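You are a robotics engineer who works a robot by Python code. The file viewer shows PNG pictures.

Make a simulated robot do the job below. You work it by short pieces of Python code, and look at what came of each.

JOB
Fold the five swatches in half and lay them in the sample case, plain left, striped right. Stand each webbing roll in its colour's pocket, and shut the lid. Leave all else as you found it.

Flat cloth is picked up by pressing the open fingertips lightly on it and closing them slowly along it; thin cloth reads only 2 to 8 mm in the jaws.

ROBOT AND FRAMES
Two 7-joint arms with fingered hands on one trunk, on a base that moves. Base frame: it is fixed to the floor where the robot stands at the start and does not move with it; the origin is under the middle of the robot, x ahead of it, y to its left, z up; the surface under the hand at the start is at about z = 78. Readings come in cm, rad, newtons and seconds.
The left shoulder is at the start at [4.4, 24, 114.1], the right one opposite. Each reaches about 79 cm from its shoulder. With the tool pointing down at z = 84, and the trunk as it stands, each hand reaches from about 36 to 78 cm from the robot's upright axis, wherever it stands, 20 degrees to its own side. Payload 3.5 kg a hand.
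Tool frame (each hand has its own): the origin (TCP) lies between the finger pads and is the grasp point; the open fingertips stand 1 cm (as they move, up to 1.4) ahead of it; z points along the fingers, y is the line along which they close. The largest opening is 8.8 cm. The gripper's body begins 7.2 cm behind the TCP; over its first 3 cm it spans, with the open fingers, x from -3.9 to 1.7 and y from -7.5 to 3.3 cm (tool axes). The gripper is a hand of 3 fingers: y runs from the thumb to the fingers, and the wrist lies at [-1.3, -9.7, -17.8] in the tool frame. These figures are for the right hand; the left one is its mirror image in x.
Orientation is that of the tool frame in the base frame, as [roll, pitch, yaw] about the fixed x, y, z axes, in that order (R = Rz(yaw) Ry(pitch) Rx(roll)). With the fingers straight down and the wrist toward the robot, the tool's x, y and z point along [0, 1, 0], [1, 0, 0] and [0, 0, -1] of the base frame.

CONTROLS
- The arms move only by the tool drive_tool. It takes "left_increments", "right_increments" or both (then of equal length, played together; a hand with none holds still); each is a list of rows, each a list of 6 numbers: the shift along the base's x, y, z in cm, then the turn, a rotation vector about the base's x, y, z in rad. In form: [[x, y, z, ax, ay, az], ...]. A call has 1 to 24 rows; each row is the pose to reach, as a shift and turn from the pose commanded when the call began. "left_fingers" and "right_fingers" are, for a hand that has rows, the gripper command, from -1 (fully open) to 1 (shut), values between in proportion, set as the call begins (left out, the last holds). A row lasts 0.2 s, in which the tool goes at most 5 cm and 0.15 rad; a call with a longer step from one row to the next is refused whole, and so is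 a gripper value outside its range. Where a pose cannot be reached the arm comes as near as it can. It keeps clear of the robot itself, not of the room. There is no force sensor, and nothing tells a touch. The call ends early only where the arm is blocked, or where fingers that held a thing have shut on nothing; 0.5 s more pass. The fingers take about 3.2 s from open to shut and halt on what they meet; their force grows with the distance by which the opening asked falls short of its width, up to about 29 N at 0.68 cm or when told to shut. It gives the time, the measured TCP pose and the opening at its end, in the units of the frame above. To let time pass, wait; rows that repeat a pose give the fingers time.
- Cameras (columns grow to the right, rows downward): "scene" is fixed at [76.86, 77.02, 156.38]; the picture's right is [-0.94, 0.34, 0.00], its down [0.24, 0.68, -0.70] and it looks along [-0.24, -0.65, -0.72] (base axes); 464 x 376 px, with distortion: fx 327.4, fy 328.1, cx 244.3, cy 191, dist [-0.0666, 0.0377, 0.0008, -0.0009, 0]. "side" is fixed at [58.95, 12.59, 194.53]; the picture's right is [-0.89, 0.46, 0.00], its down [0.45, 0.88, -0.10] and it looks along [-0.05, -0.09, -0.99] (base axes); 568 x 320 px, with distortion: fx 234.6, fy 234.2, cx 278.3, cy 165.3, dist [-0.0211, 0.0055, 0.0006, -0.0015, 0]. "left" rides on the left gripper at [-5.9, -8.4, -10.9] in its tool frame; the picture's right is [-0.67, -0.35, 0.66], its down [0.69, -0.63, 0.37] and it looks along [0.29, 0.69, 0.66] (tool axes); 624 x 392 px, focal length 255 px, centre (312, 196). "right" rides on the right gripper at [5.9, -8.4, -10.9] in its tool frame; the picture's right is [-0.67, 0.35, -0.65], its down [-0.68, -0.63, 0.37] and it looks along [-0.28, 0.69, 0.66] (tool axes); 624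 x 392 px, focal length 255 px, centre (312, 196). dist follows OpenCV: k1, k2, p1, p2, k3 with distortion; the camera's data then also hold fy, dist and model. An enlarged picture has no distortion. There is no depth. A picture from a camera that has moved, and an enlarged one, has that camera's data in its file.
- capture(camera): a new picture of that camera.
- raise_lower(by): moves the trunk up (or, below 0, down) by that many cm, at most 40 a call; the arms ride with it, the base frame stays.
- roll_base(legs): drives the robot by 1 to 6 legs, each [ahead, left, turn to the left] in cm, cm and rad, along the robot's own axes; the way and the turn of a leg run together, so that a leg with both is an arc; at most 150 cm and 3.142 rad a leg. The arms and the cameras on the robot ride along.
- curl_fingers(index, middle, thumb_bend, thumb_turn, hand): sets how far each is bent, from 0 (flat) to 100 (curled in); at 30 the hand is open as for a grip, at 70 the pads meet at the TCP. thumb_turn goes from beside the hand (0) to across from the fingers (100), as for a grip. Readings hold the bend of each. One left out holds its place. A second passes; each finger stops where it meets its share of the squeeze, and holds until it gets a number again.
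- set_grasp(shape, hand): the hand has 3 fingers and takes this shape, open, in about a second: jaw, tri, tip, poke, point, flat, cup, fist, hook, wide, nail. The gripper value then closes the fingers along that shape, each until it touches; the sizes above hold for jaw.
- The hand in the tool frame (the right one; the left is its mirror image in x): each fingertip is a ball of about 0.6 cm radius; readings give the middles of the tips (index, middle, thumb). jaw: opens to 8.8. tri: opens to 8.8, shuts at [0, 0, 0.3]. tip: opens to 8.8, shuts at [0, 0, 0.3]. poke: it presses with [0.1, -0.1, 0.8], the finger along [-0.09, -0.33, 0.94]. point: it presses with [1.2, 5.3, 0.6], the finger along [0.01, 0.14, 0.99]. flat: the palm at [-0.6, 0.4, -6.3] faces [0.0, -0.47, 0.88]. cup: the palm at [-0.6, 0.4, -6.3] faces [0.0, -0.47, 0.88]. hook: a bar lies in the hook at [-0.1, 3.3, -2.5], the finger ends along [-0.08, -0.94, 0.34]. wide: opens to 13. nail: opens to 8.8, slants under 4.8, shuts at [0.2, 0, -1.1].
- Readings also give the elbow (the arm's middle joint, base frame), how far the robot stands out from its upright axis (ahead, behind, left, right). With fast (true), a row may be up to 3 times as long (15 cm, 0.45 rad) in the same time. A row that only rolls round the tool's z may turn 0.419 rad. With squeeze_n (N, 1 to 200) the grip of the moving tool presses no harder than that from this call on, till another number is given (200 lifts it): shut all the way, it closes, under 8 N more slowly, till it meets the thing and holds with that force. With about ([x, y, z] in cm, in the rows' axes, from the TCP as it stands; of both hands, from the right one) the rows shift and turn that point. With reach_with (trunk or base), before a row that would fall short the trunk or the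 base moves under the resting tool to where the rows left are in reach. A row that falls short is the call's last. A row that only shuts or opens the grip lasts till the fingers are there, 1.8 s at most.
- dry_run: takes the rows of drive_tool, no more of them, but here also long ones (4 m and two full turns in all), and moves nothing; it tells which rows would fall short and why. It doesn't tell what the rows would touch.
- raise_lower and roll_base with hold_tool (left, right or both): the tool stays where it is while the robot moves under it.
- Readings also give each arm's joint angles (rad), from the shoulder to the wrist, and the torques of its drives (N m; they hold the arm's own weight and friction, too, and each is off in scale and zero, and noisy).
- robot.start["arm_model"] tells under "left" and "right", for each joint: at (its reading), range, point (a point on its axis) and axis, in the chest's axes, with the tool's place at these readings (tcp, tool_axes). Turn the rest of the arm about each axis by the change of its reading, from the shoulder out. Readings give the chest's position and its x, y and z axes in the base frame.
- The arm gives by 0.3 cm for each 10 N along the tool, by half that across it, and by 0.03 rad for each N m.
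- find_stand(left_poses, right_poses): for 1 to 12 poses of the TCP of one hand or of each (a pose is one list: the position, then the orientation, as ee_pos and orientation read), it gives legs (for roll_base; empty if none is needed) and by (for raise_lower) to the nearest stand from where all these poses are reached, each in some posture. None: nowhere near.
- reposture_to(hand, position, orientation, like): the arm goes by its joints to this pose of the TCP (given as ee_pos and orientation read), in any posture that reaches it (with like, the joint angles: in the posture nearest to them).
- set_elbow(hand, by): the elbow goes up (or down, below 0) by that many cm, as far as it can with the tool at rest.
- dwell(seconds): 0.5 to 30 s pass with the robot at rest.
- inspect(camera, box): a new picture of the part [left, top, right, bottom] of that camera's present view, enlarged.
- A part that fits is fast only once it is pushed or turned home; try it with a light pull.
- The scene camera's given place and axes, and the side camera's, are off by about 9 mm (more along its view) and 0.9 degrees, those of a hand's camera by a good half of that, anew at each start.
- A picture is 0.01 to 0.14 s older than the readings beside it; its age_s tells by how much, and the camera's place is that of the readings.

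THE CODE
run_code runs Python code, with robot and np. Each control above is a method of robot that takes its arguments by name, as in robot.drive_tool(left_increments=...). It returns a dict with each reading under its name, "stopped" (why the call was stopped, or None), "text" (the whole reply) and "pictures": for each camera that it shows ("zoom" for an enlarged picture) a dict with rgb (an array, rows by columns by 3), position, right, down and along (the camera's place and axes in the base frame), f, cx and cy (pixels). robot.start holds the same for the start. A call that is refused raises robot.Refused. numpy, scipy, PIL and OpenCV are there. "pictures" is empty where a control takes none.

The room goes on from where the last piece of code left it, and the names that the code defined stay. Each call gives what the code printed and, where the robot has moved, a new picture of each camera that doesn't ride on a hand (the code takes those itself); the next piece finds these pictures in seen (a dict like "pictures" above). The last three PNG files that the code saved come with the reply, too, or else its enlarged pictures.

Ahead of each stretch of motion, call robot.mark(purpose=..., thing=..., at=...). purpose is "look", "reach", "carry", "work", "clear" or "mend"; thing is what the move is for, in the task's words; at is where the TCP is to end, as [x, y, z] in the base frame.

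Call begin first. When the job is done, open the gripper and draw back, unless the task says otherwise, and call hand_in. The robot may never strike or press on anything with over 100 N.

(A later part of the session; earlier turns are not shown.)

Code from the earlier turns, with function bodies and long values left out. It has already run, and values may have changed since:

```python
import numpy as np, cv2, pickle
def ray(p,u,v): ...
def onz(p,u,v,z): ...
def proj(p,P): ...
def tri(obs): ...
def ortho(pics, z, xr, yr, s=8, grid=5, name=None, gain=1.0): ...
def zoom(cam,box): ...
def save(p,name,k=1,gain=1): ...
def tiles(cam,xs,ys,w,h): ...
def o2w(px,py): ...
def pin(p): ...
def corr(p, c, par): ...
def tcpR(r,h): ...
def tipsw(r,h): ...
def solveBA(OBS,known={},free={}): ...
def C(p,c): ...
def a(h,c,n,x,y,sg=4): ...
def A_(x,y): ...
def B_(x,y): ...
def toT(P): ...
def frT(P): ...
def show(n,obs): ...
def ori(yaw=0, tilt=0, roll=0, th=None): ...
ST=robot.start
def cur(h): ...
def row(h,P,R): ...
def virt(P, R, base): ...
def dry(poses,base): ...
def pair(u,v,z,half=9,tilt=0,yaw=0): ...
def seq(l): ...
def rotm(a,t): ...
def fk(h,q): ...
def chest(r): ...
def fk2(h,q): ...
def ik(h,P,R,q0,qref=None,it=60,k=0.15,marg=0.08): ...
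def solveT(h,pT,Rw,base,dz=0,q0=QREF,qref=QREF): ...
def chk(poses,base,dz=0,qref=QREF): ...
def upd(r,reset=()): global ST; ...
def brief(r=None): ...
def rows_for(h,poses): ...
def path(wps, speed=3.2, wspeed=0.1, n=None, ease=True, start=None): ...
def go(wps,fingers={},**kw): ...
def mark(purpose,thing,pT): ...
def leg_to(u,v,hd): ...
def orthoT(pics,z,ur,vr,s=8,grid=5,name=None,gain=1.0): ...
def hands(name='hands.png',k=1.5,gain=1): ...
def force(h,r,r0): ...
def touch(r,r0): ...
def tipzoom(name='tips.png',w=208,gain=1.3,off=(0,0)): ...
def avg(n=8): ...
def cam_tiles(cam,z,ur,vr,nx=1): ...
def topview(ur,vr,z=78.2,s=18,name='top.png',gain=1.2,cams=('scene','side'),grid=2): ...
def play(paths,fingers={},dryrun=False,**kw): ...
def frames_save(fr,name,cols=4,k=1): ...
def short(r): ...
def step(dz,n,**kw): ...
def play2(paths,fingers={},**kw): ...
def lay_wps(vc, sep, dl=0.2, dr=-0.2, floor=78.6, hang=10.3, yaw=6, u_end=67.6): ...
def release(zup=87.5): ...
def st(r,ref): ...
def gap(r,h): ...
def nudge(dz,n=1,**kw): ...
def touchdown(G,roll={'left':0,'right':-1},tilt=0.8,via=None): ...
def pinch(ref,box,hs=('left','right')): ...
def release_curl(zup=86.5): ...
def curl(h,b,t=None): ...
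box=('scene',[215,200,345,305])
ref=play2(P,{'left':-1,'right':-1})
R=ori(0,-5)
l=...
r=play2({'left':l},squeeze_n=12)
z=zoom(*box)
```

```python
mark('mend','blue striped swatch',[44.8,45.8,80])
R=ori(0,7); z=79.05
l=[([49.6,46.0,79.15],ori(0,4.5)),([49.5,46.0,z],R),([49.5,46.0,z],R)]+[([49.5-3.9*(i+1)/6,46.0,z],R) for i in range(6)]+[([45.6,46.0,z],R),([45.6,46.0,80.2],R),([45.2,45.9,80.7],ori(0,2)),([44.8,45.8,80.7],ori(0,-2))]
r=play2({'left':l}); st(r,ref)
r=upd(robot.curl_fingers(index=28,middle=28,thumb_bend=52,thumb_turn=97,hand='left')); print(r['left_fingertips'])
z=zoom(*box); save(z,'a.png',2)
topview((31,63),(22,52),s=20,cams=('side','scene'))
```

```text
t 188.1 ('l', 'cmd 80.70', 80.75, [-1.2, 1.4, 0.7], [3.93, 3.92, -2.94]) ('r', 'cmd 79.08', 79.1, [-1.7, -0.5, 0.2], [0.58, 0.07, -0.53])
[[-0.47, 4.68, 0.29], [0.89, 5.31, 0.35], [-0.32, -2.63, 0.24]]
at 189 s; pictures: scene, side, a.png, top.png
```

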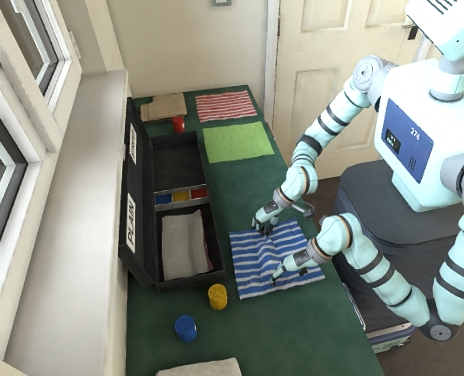

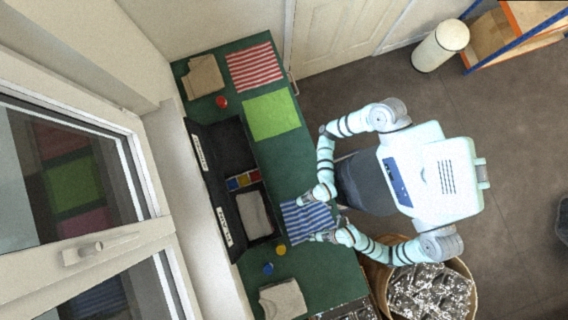

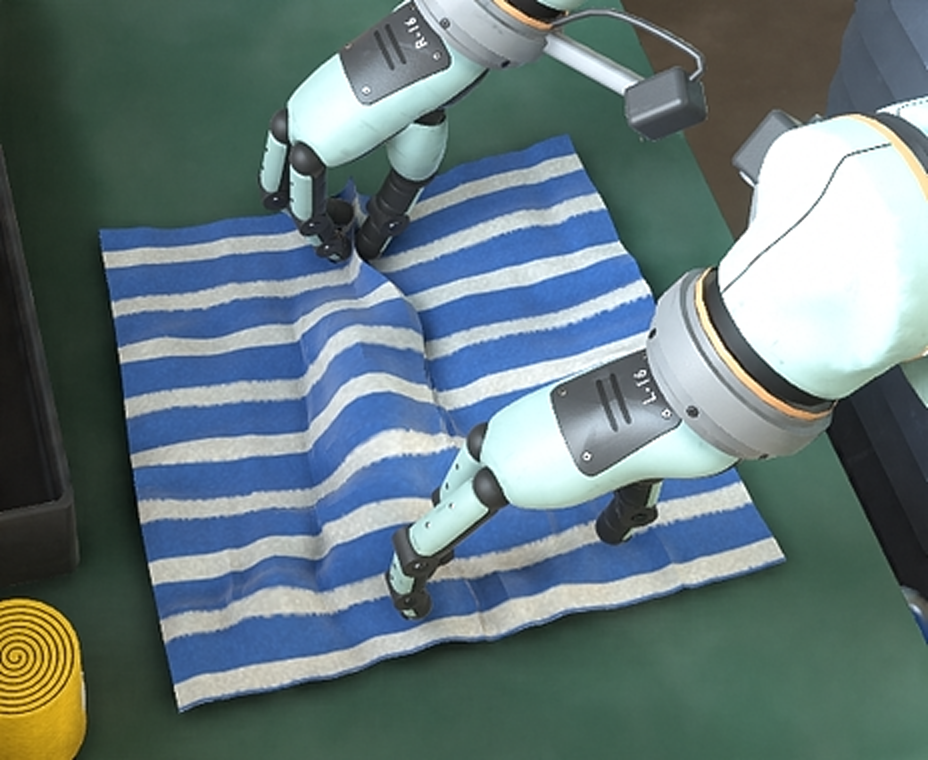

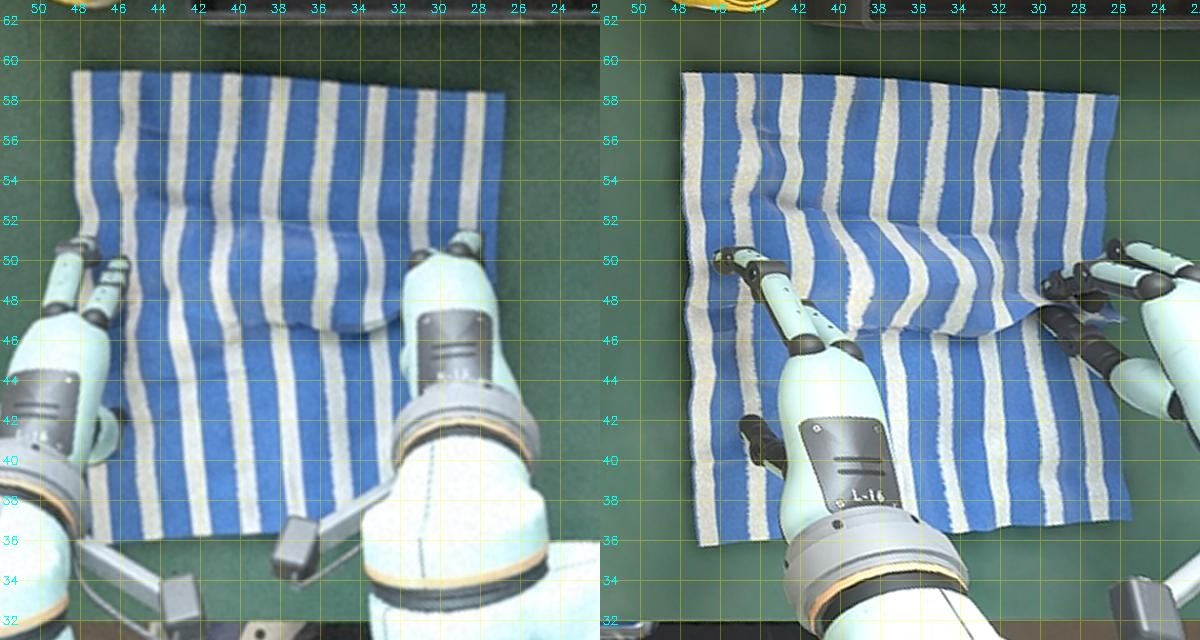

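```python
mark('work','blue striped swatch',[42.1,45.6,79.1])
R=ori(0,-3.5); z=79.1
l=[([45.0,45.6,79.8],R),([45.0,45.6,z],R),([45.0,45.6,z],R)]+[([45.0-2.9*(i+1)/7,45.6,z],R) for i in range(7)]
r=play2({'left':l}); st(r,ref); print(np.round(tipsw(ST,'left')[:,2],2))
z=zoom(*box); save(z,'a.png',2)
tipzoom(w=312)
topview((31,63),(22,52),s=20,cams=('side','scene'))
```

```text
t 191.6 ('l', 'cmd 79.10', 79.16, [1.7, 0.9, 1.3], [4.95, 5.52, -2.63]) ('r', 'cmd 79.08', 79.1, [-2.0, -0.7, 0.6], [0.58, 0.07, -0.53])
[78.67 78.67 79.06]
at 192 s; pictures: scene, side, a.png, tips.png, top.png
```

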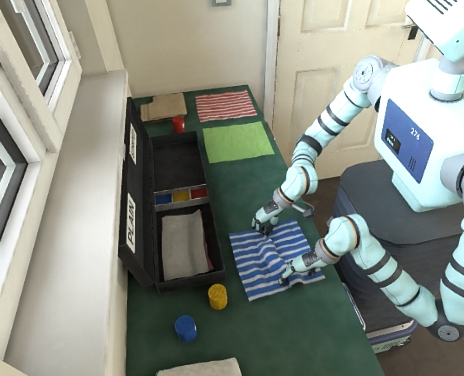

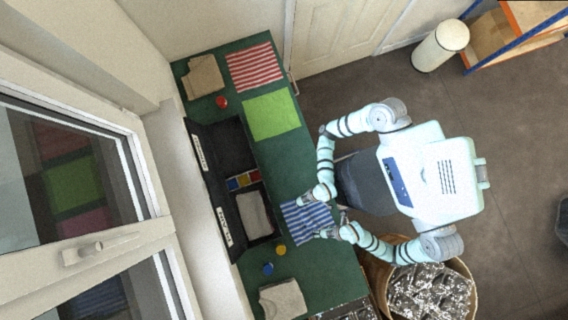

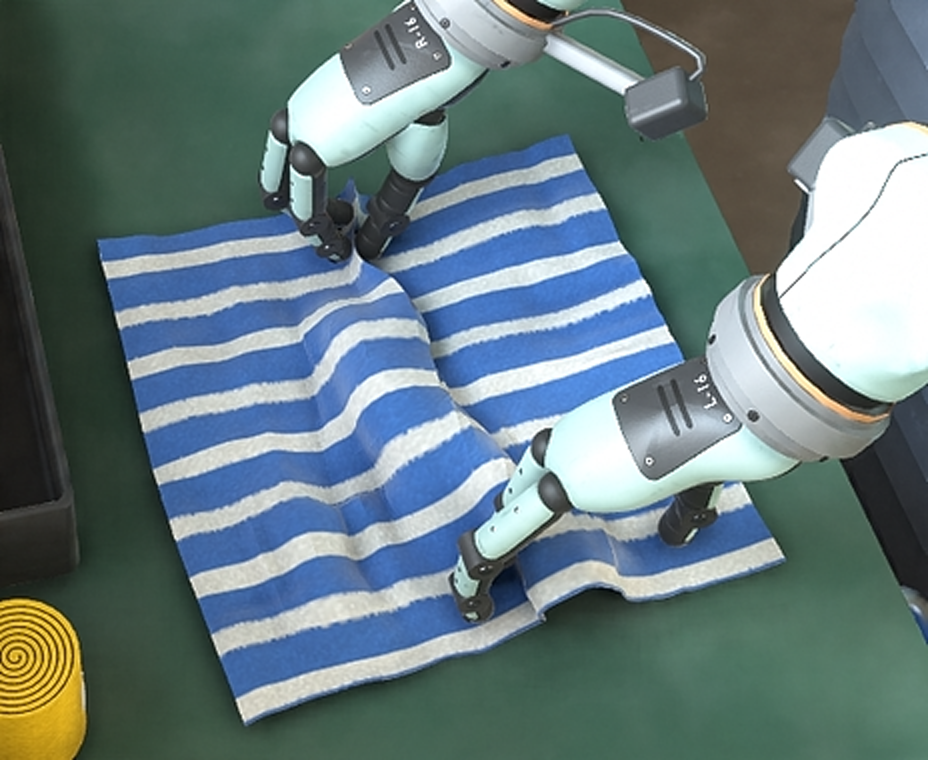

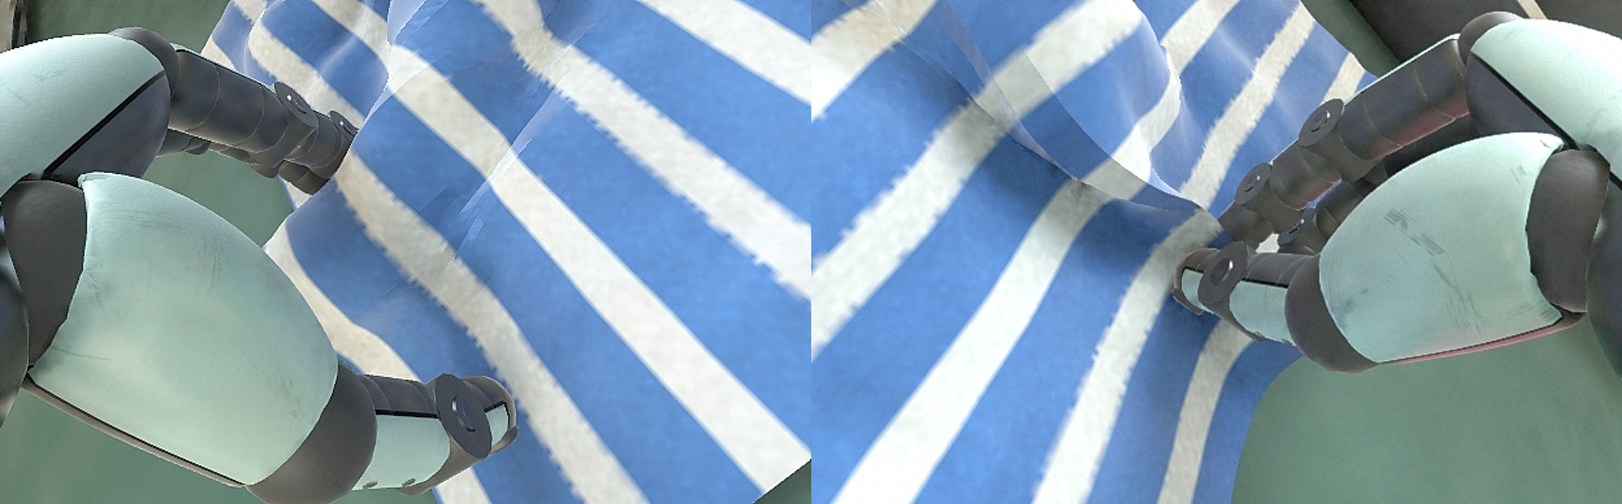

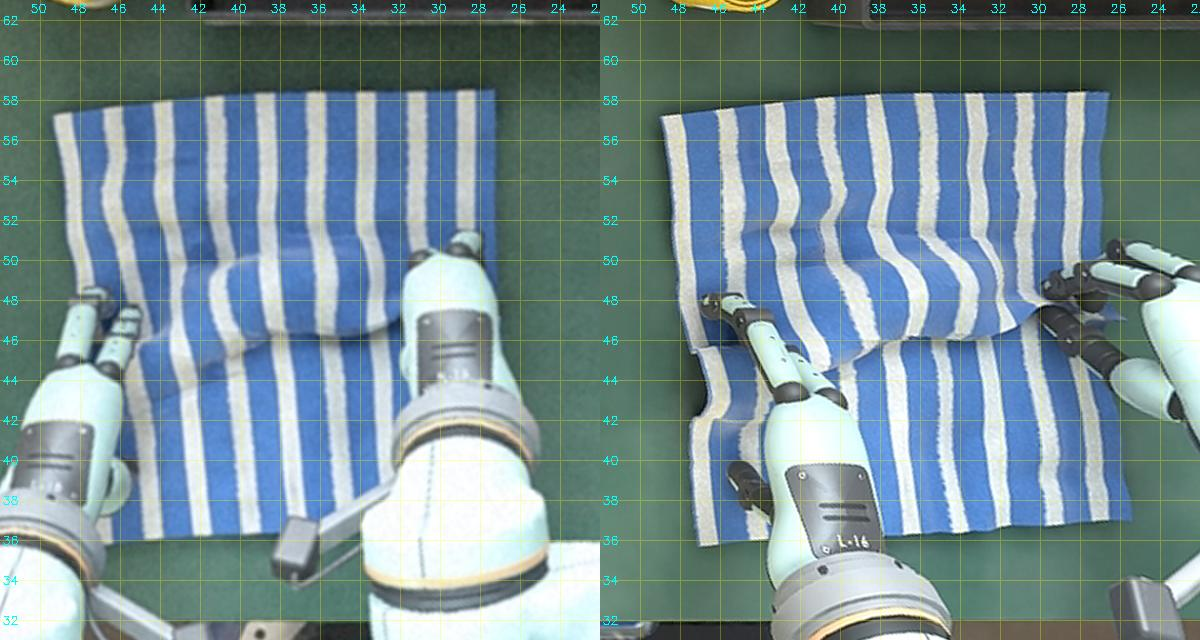

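```python
l=[([42.1,45.6,80.2],ori(0,-2.5)),([42.8,45.7,81.5],ori(0,-1)),([44.6,45.7,81.8],ori(0,0)),([46.4,45.7,81.6],ori(0,1))]
r=play2({'left':l})
r=upd(robot.curl_fingers(index=56,middle=56,thumb_bend=56,thumb_turn=95,hand='left')); print(r['left_fingertips'])
l=[([46.4,45.7,z],ori(0,1.5)) for z in(81.1,80.5,79.9,79.4,79.0)]
r=play2({'left':l}); st(r,ref)
z=zoom(*box); save(z,'a.png',2)
tipzoom(w=260)
topview((31,63),(22,52),s=20,cams=('side','scene'))
```

```text
[[-0.66, 3.51, 0.6], [1.01, 2.4, 0.38], [-0.61, -2.31, 0.3]]
t 195.5 ('l', 'cmd 79.00', 79.1, [-1.5, -0.0, 2.5], [2.81, 2.2, -2.16]) ('r', 'cmd 79.08', 79.1, [-2.1, -0.9, 0.3], [0.58, 0.07, -0.53])
at 196 s; pictures: scene, side, a.png, tips.png, top.png
```

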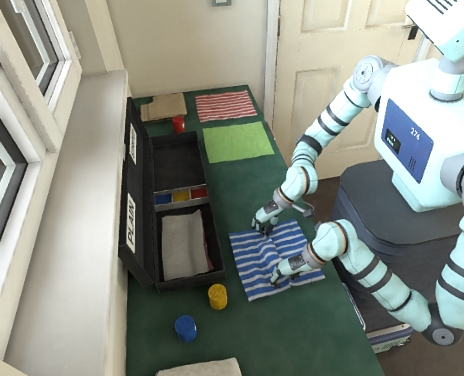

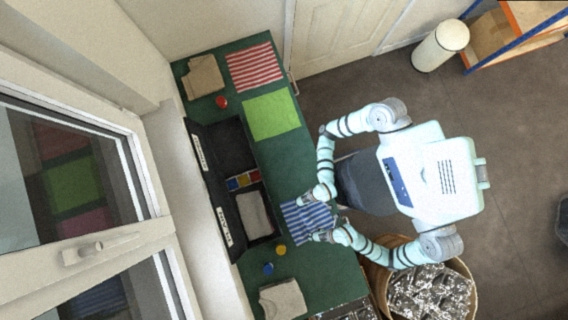

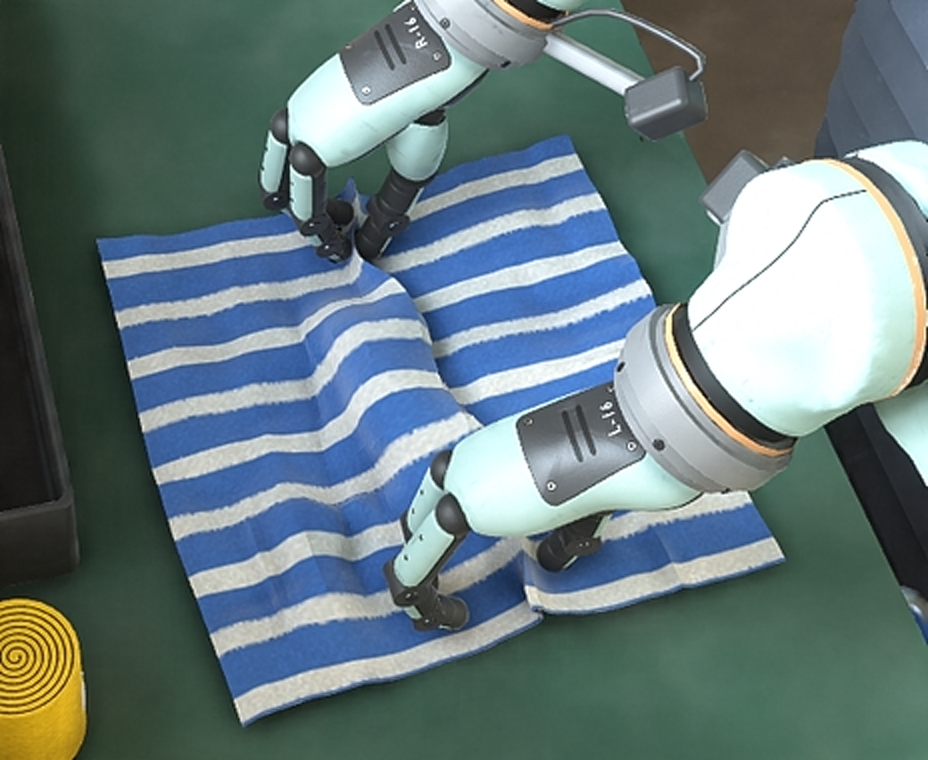

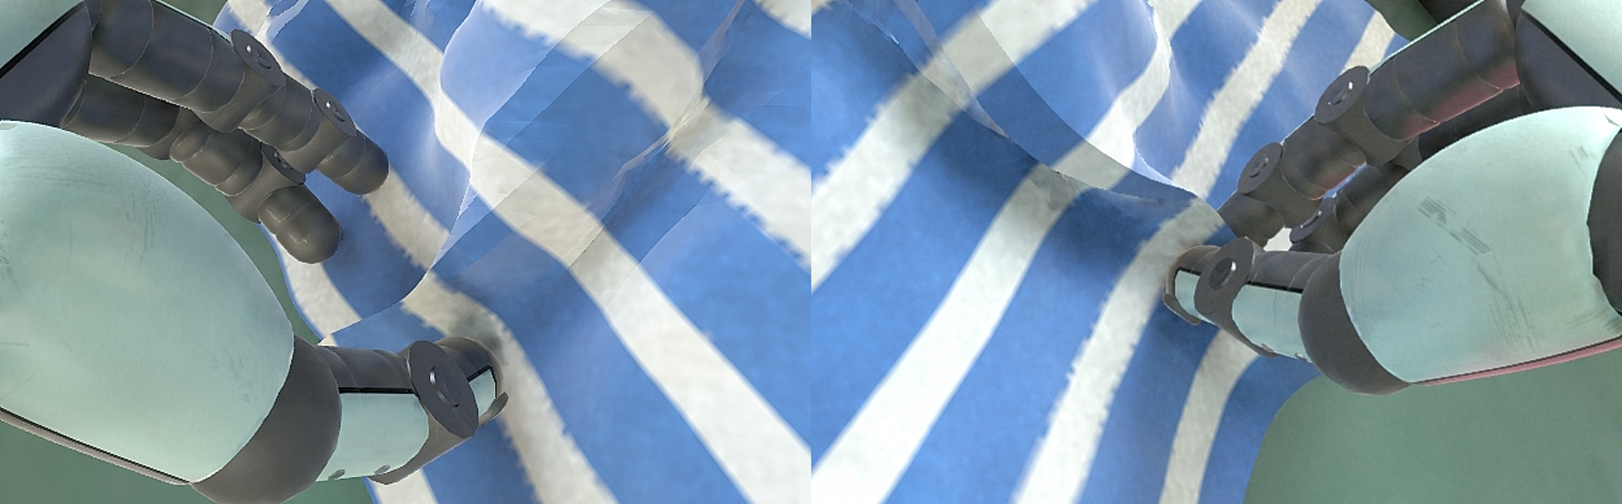

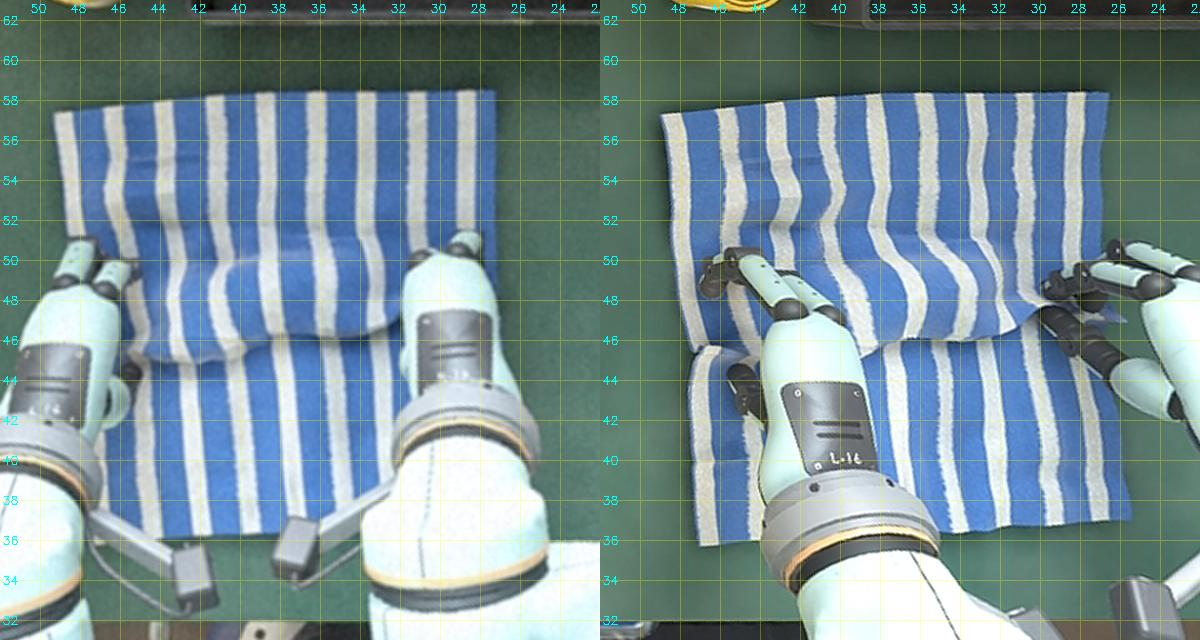

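```python
l=[([46.4+0.9*(i+1)/4,45.7,79.03],ori(0,1.5)) for i in range(4)]
r=play2({'left':l},{'left':1},squeeze_n=6); st(r,ref)
for i in range(5):
    if gap(r,'left')<1.7: break
    F=force('left',r,ref)[2]
    r=nudge({'left':0.08 if F>3.5 else 0},2); st(r,ref)
print(r['left_fingertips'],r['right_fingertips'])
z=zoom(*box); save(z,'a.png',2)
tipzoom(w=260)
topview((31,63),(22,52),s=20,cams=('side','scene'))
```

```text
t 196.8 ('l', 'cmd 79.03', 79.15, [-2.7, 0.5, 1.3], [2.78, 0.56, -1.46]) ('r', 'cmd 79.08', 79.1, [-2.5, -0.9, 1.1], [0.58, 0.07, -0.53])
t 197.7 ('l', 'cmd 79.03', 79.17, [-1.6, 0.7, 2.5], [1.35, 0.03, -1.25]) ('r', 'cmd 79.08', 79.1, [-1.7, -0.7, 0.5], [0.58, 0.07, -0.53])
t 198.6 ('l', 'cmd 79.03', 79.14, [-1.8, 0.8, 2.7], [0.03, -0.09, -1.02]) ('r', 'cmd 79.08', 79.1, [-1.2, -0.1, -0.4], [0.58, 0.07, -0.53])
[[-0.6, 0.03, 0.28], [0.86, -0.09, 0.38], [0.01, -1.02, 0.34]] [[0.5, 0.58, 0.32], [-0.88, 0.07, -0.14], [0.61, -0.53, 0.34]]
at 199 s; pictures: scene, side, a.png, tips.png, top.png
```

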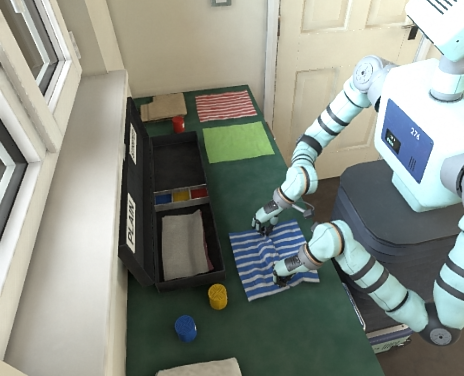

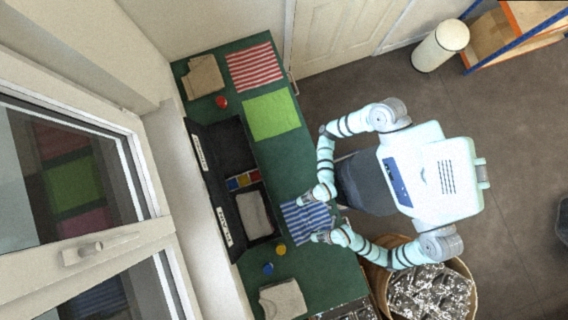

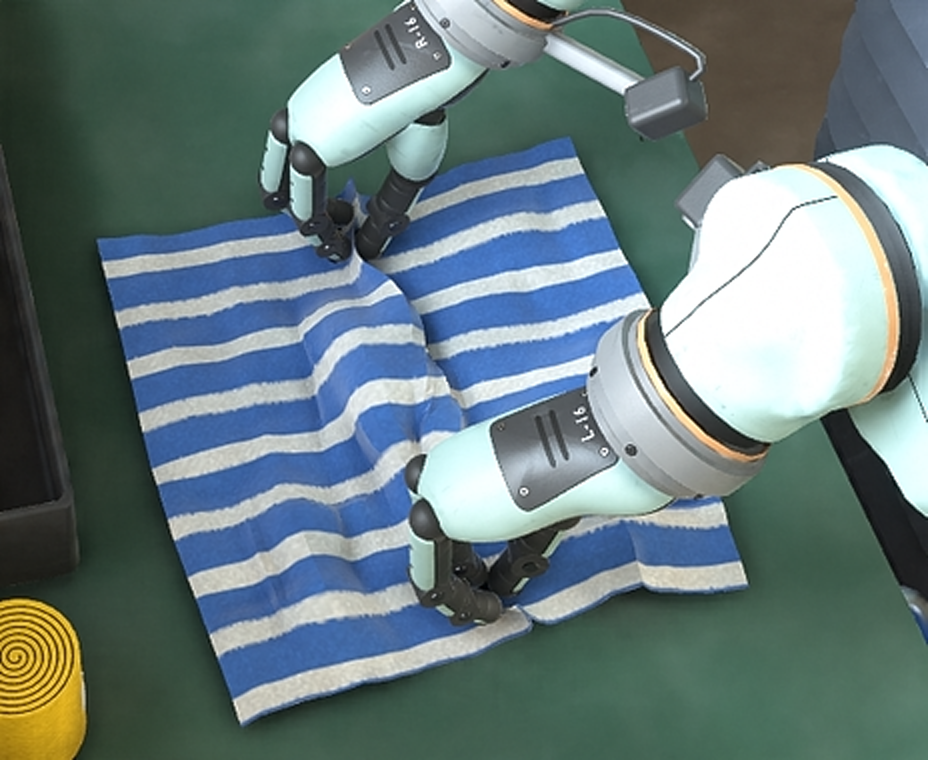

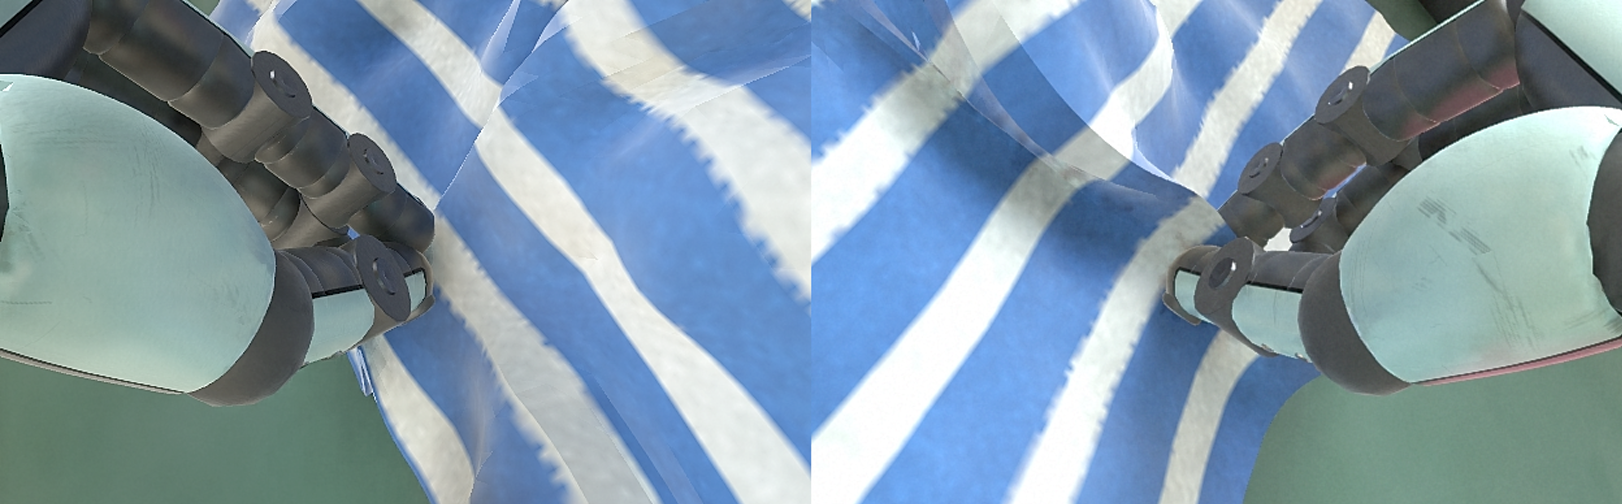

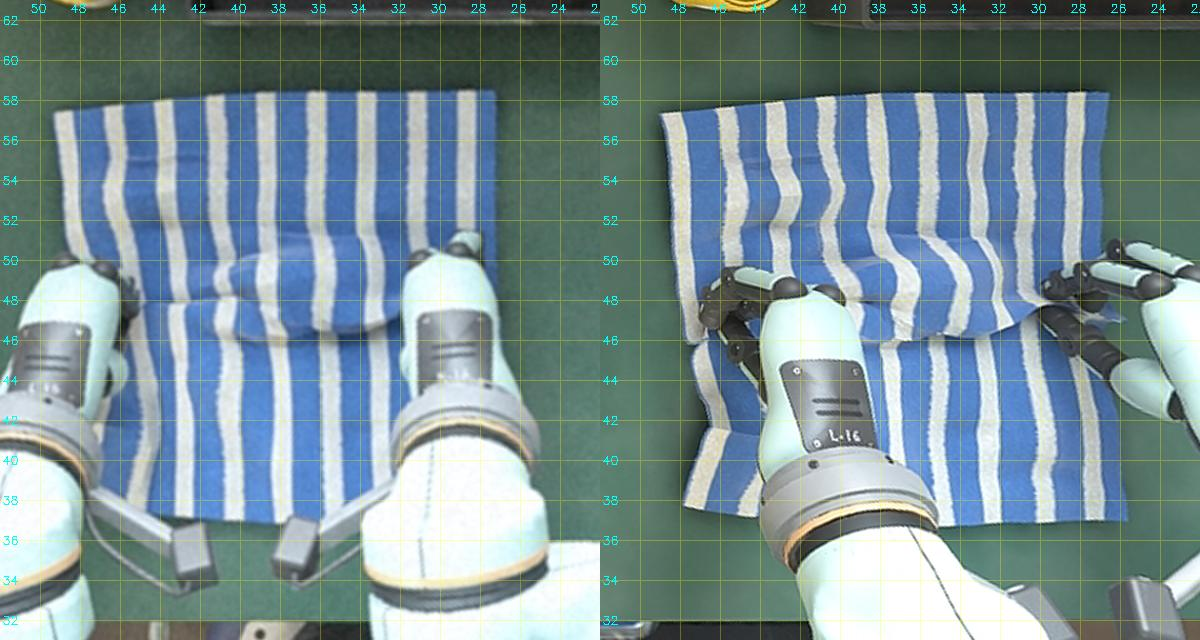

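```python
mark('carry','blue striped swatch',[47.4,45.7,82])
r=nudge({'left':3.0,'right':3.0},5); st(r,ref)
z=zoom(*box); save(z,'a.png',2)
tipzoom(w=312)
topview((31,63),(22,52),s=20,cams=('side','scene'))
```

```text
t 200.3 ('l', 'cmd 82.03', 82.02, [-1.5, 1.0, -1.0], [0.19, -0.01, -0.58]) ('r', 'cmd 82.08', 82.0, [-1.9, -1.0, -0.6], [0.58, 0.07, -0.53])
at 200 s; pictures: scene, side, a.png, tips.png, top.png
```

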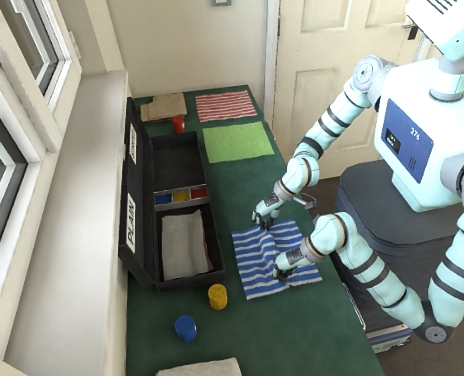

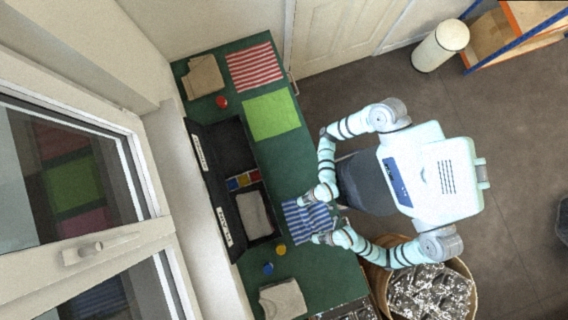

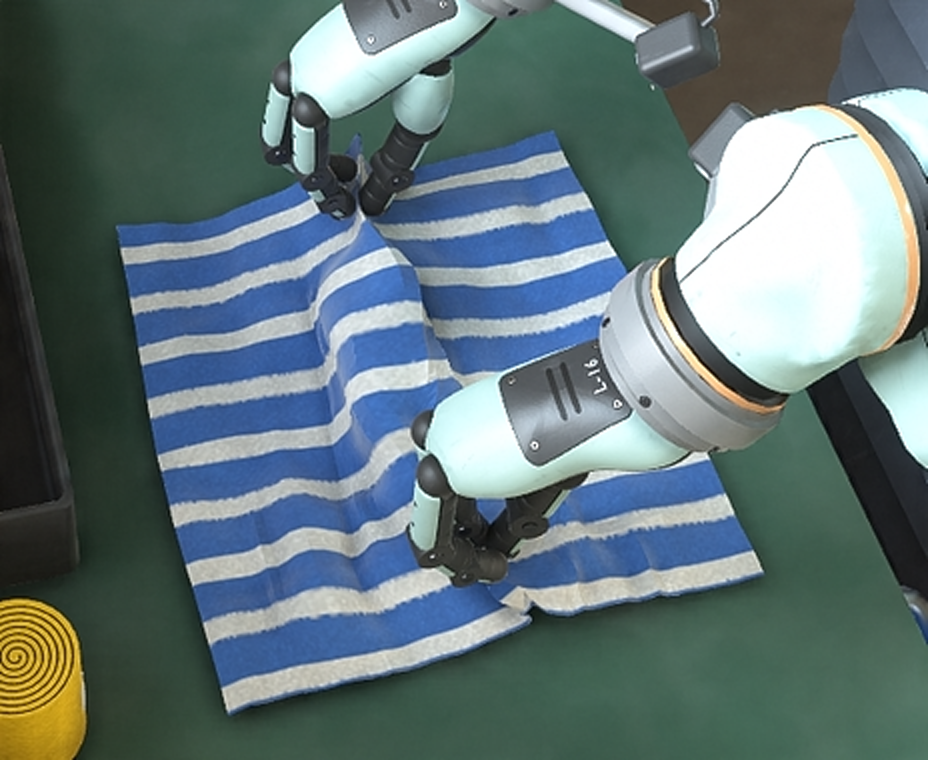

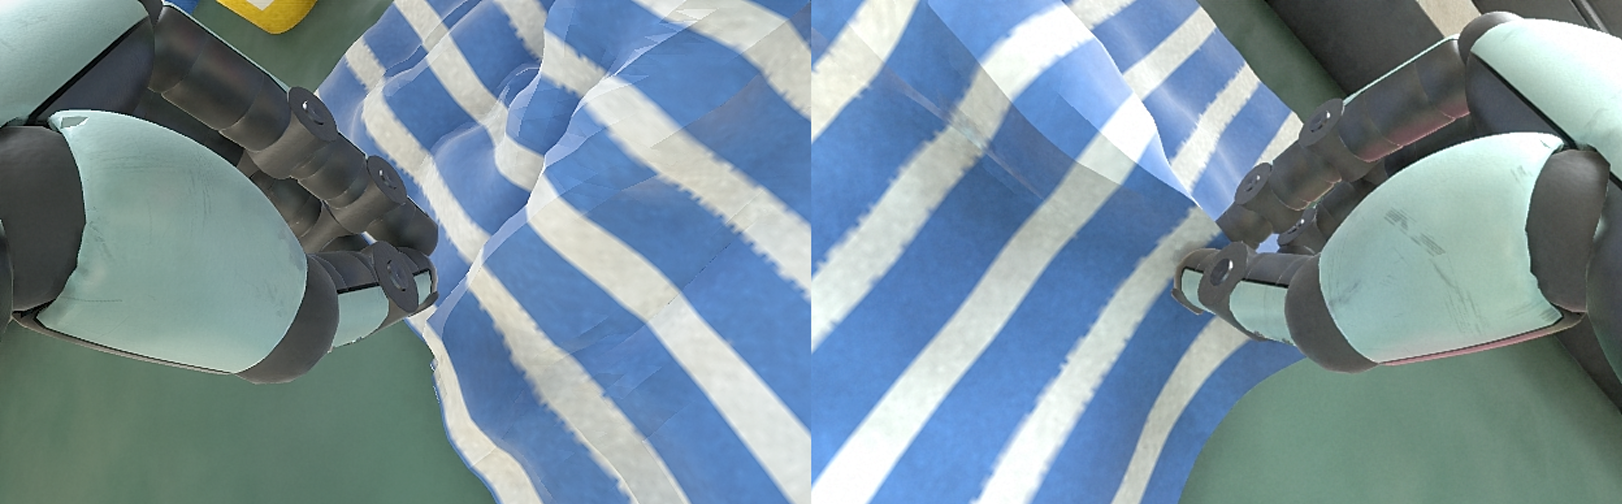

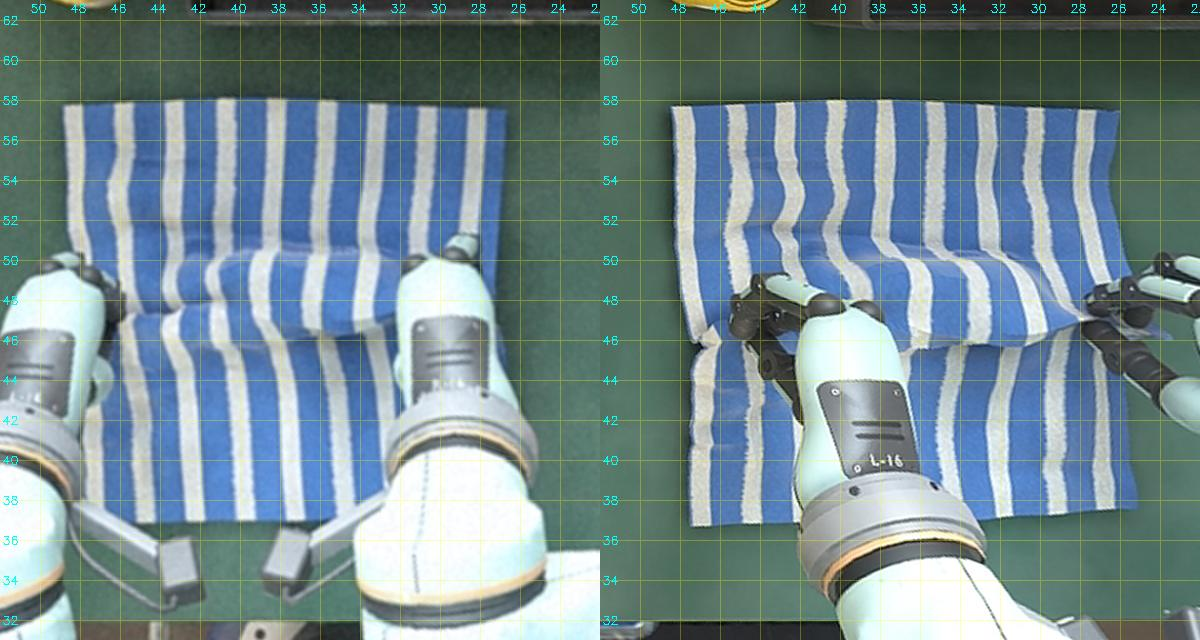

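```python
mark('mend','blue striped swatch',[45.3,45.7,79.3])
P=path({'left':[([49.2,45.7,81.0],ori(0,5))]},n=13)
r=play2(P,{'left':-1},squeeze_n=200); st(r,ref)
R=ori(0,5); z=79.02
l=[([49.25,45.7,79.9],R),([49.3,45.7,z],R),([49.3,45.7,z],R)]+[([49.3-4.3*(i+1)/7,45.7,z],R) for i in range(7)]
r=play2({'left':l}); st(r,ref); print(np.round(tipsw(ST,'left')[:,2],2))
z=zoom(*box); save(z,'a.png',2)
topview((31,63),(22,52),s=20,cams=('side','scene'))
```

```text
t 203.4 ('l', 'cmd 81.00', 81.04, [-0.2, 0.4, -2.3], [4.52, 5.05, -5.0]) ('r', 'cmd 82.08', 82.04, [-1.8, -0.7, -0.3], [0.58, 0.07, -0.53])
t 205.8 ('l', 'cmd 79.02', 79.09, [0.3, 0.2, -0.3], [4.58, 5.05, -5.3]) ('r', 'cmd 82.08', 82.05, [-1.9, -1.0, -0.5], [0.58, 0.07, -0.75])
[79.22 79.26 78.73]
at 206 s; pictures: scene, side, a.png, top.png
```

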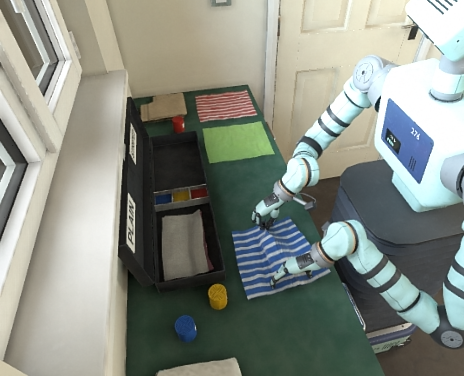

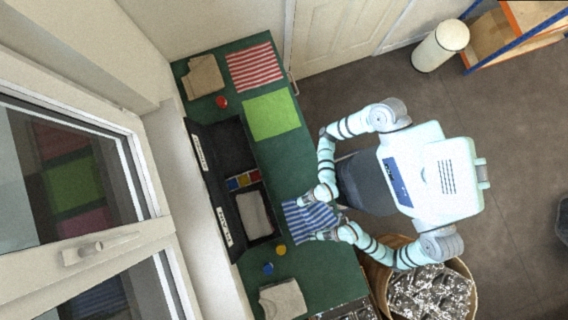

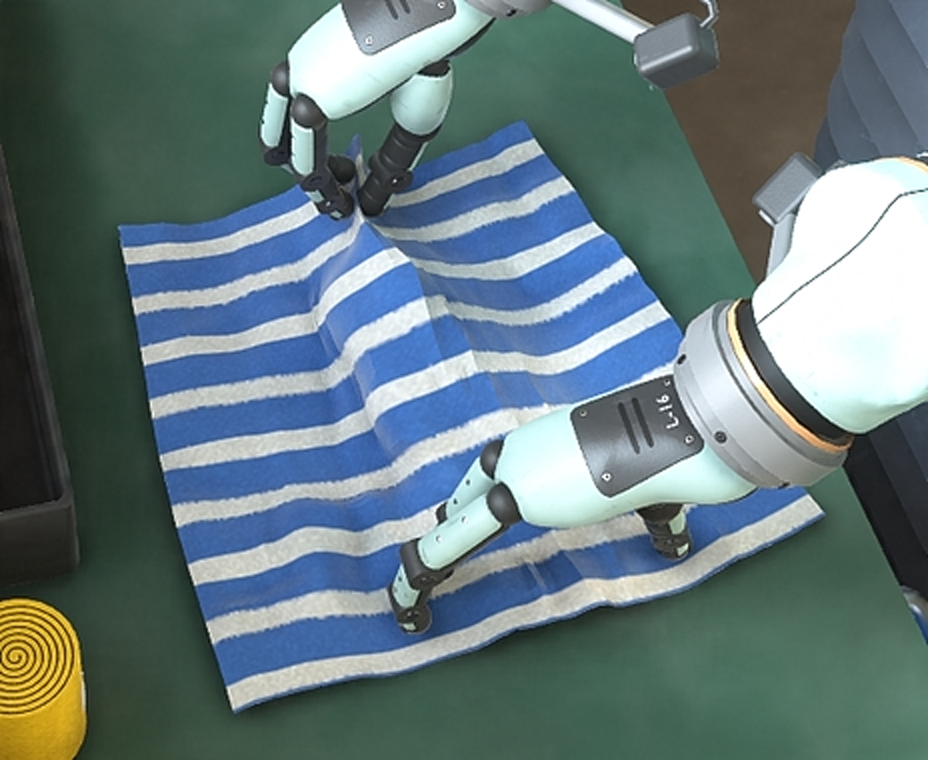

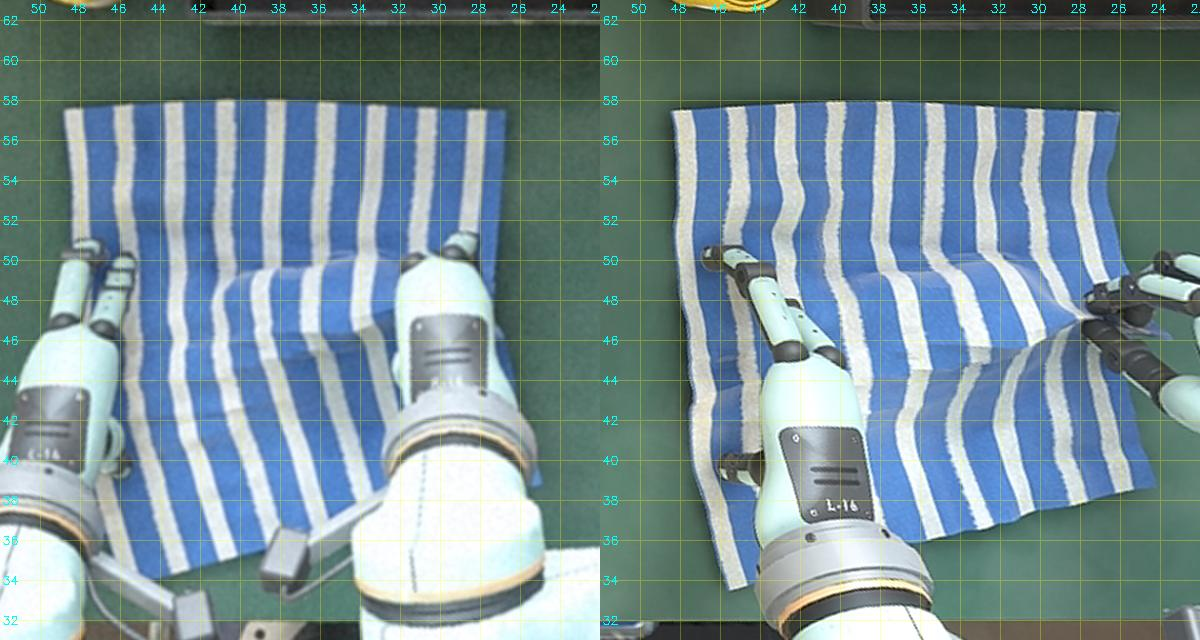

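```python
mark('work','blue striped swatch',[45.65,45.4,78.9])
l=[([45.0,45.6,79.7],ori(1,3.5)),([45.6,45.4,79.7],ori(2,1.2)),([45.65,45.4,79.2],ori(2,0.7)),([45.65,45.4,78.67],ori(2,0.7))]
r=play2({'left':l}); st(r,ref); print(np.round(tipsw(ST,'left')[:,2],2))
r=curl('left',48); st(r,ref); print(np.round(tipsw(ST,'left')[:,2],2))
z=zoom(*box); save(z,'a.png',2)
tipzoom(w=312)
topview((31,63),(22,52),s=20,cams=('side','scene'))
```

```text
t 207.1 ('l', 'cmd 78.67', 78.85, [-0.4, 0.6, 2.5], [4.7, 5.09, -5.08]) ('r', 'cmd 82.08', 82.01, [-2.9, -1.1, 0.1], [0.58, 0.07, -0.75])
[78.67 78.59 78.63]
t 208.0 ('l', 'cmd 78.67', 78.99, [-2.1, 1.2, 6.2], [4.42, 3.3, -3.82]) ('r', 'cmd 82.08', 82.01, [-1.2, -0.6, -1.1], [0.58, 0.07, -0.59])
[78.64 78.75 78.77]
at 208 s; pictures: scene, side, a.png, tips.png, top.png
```

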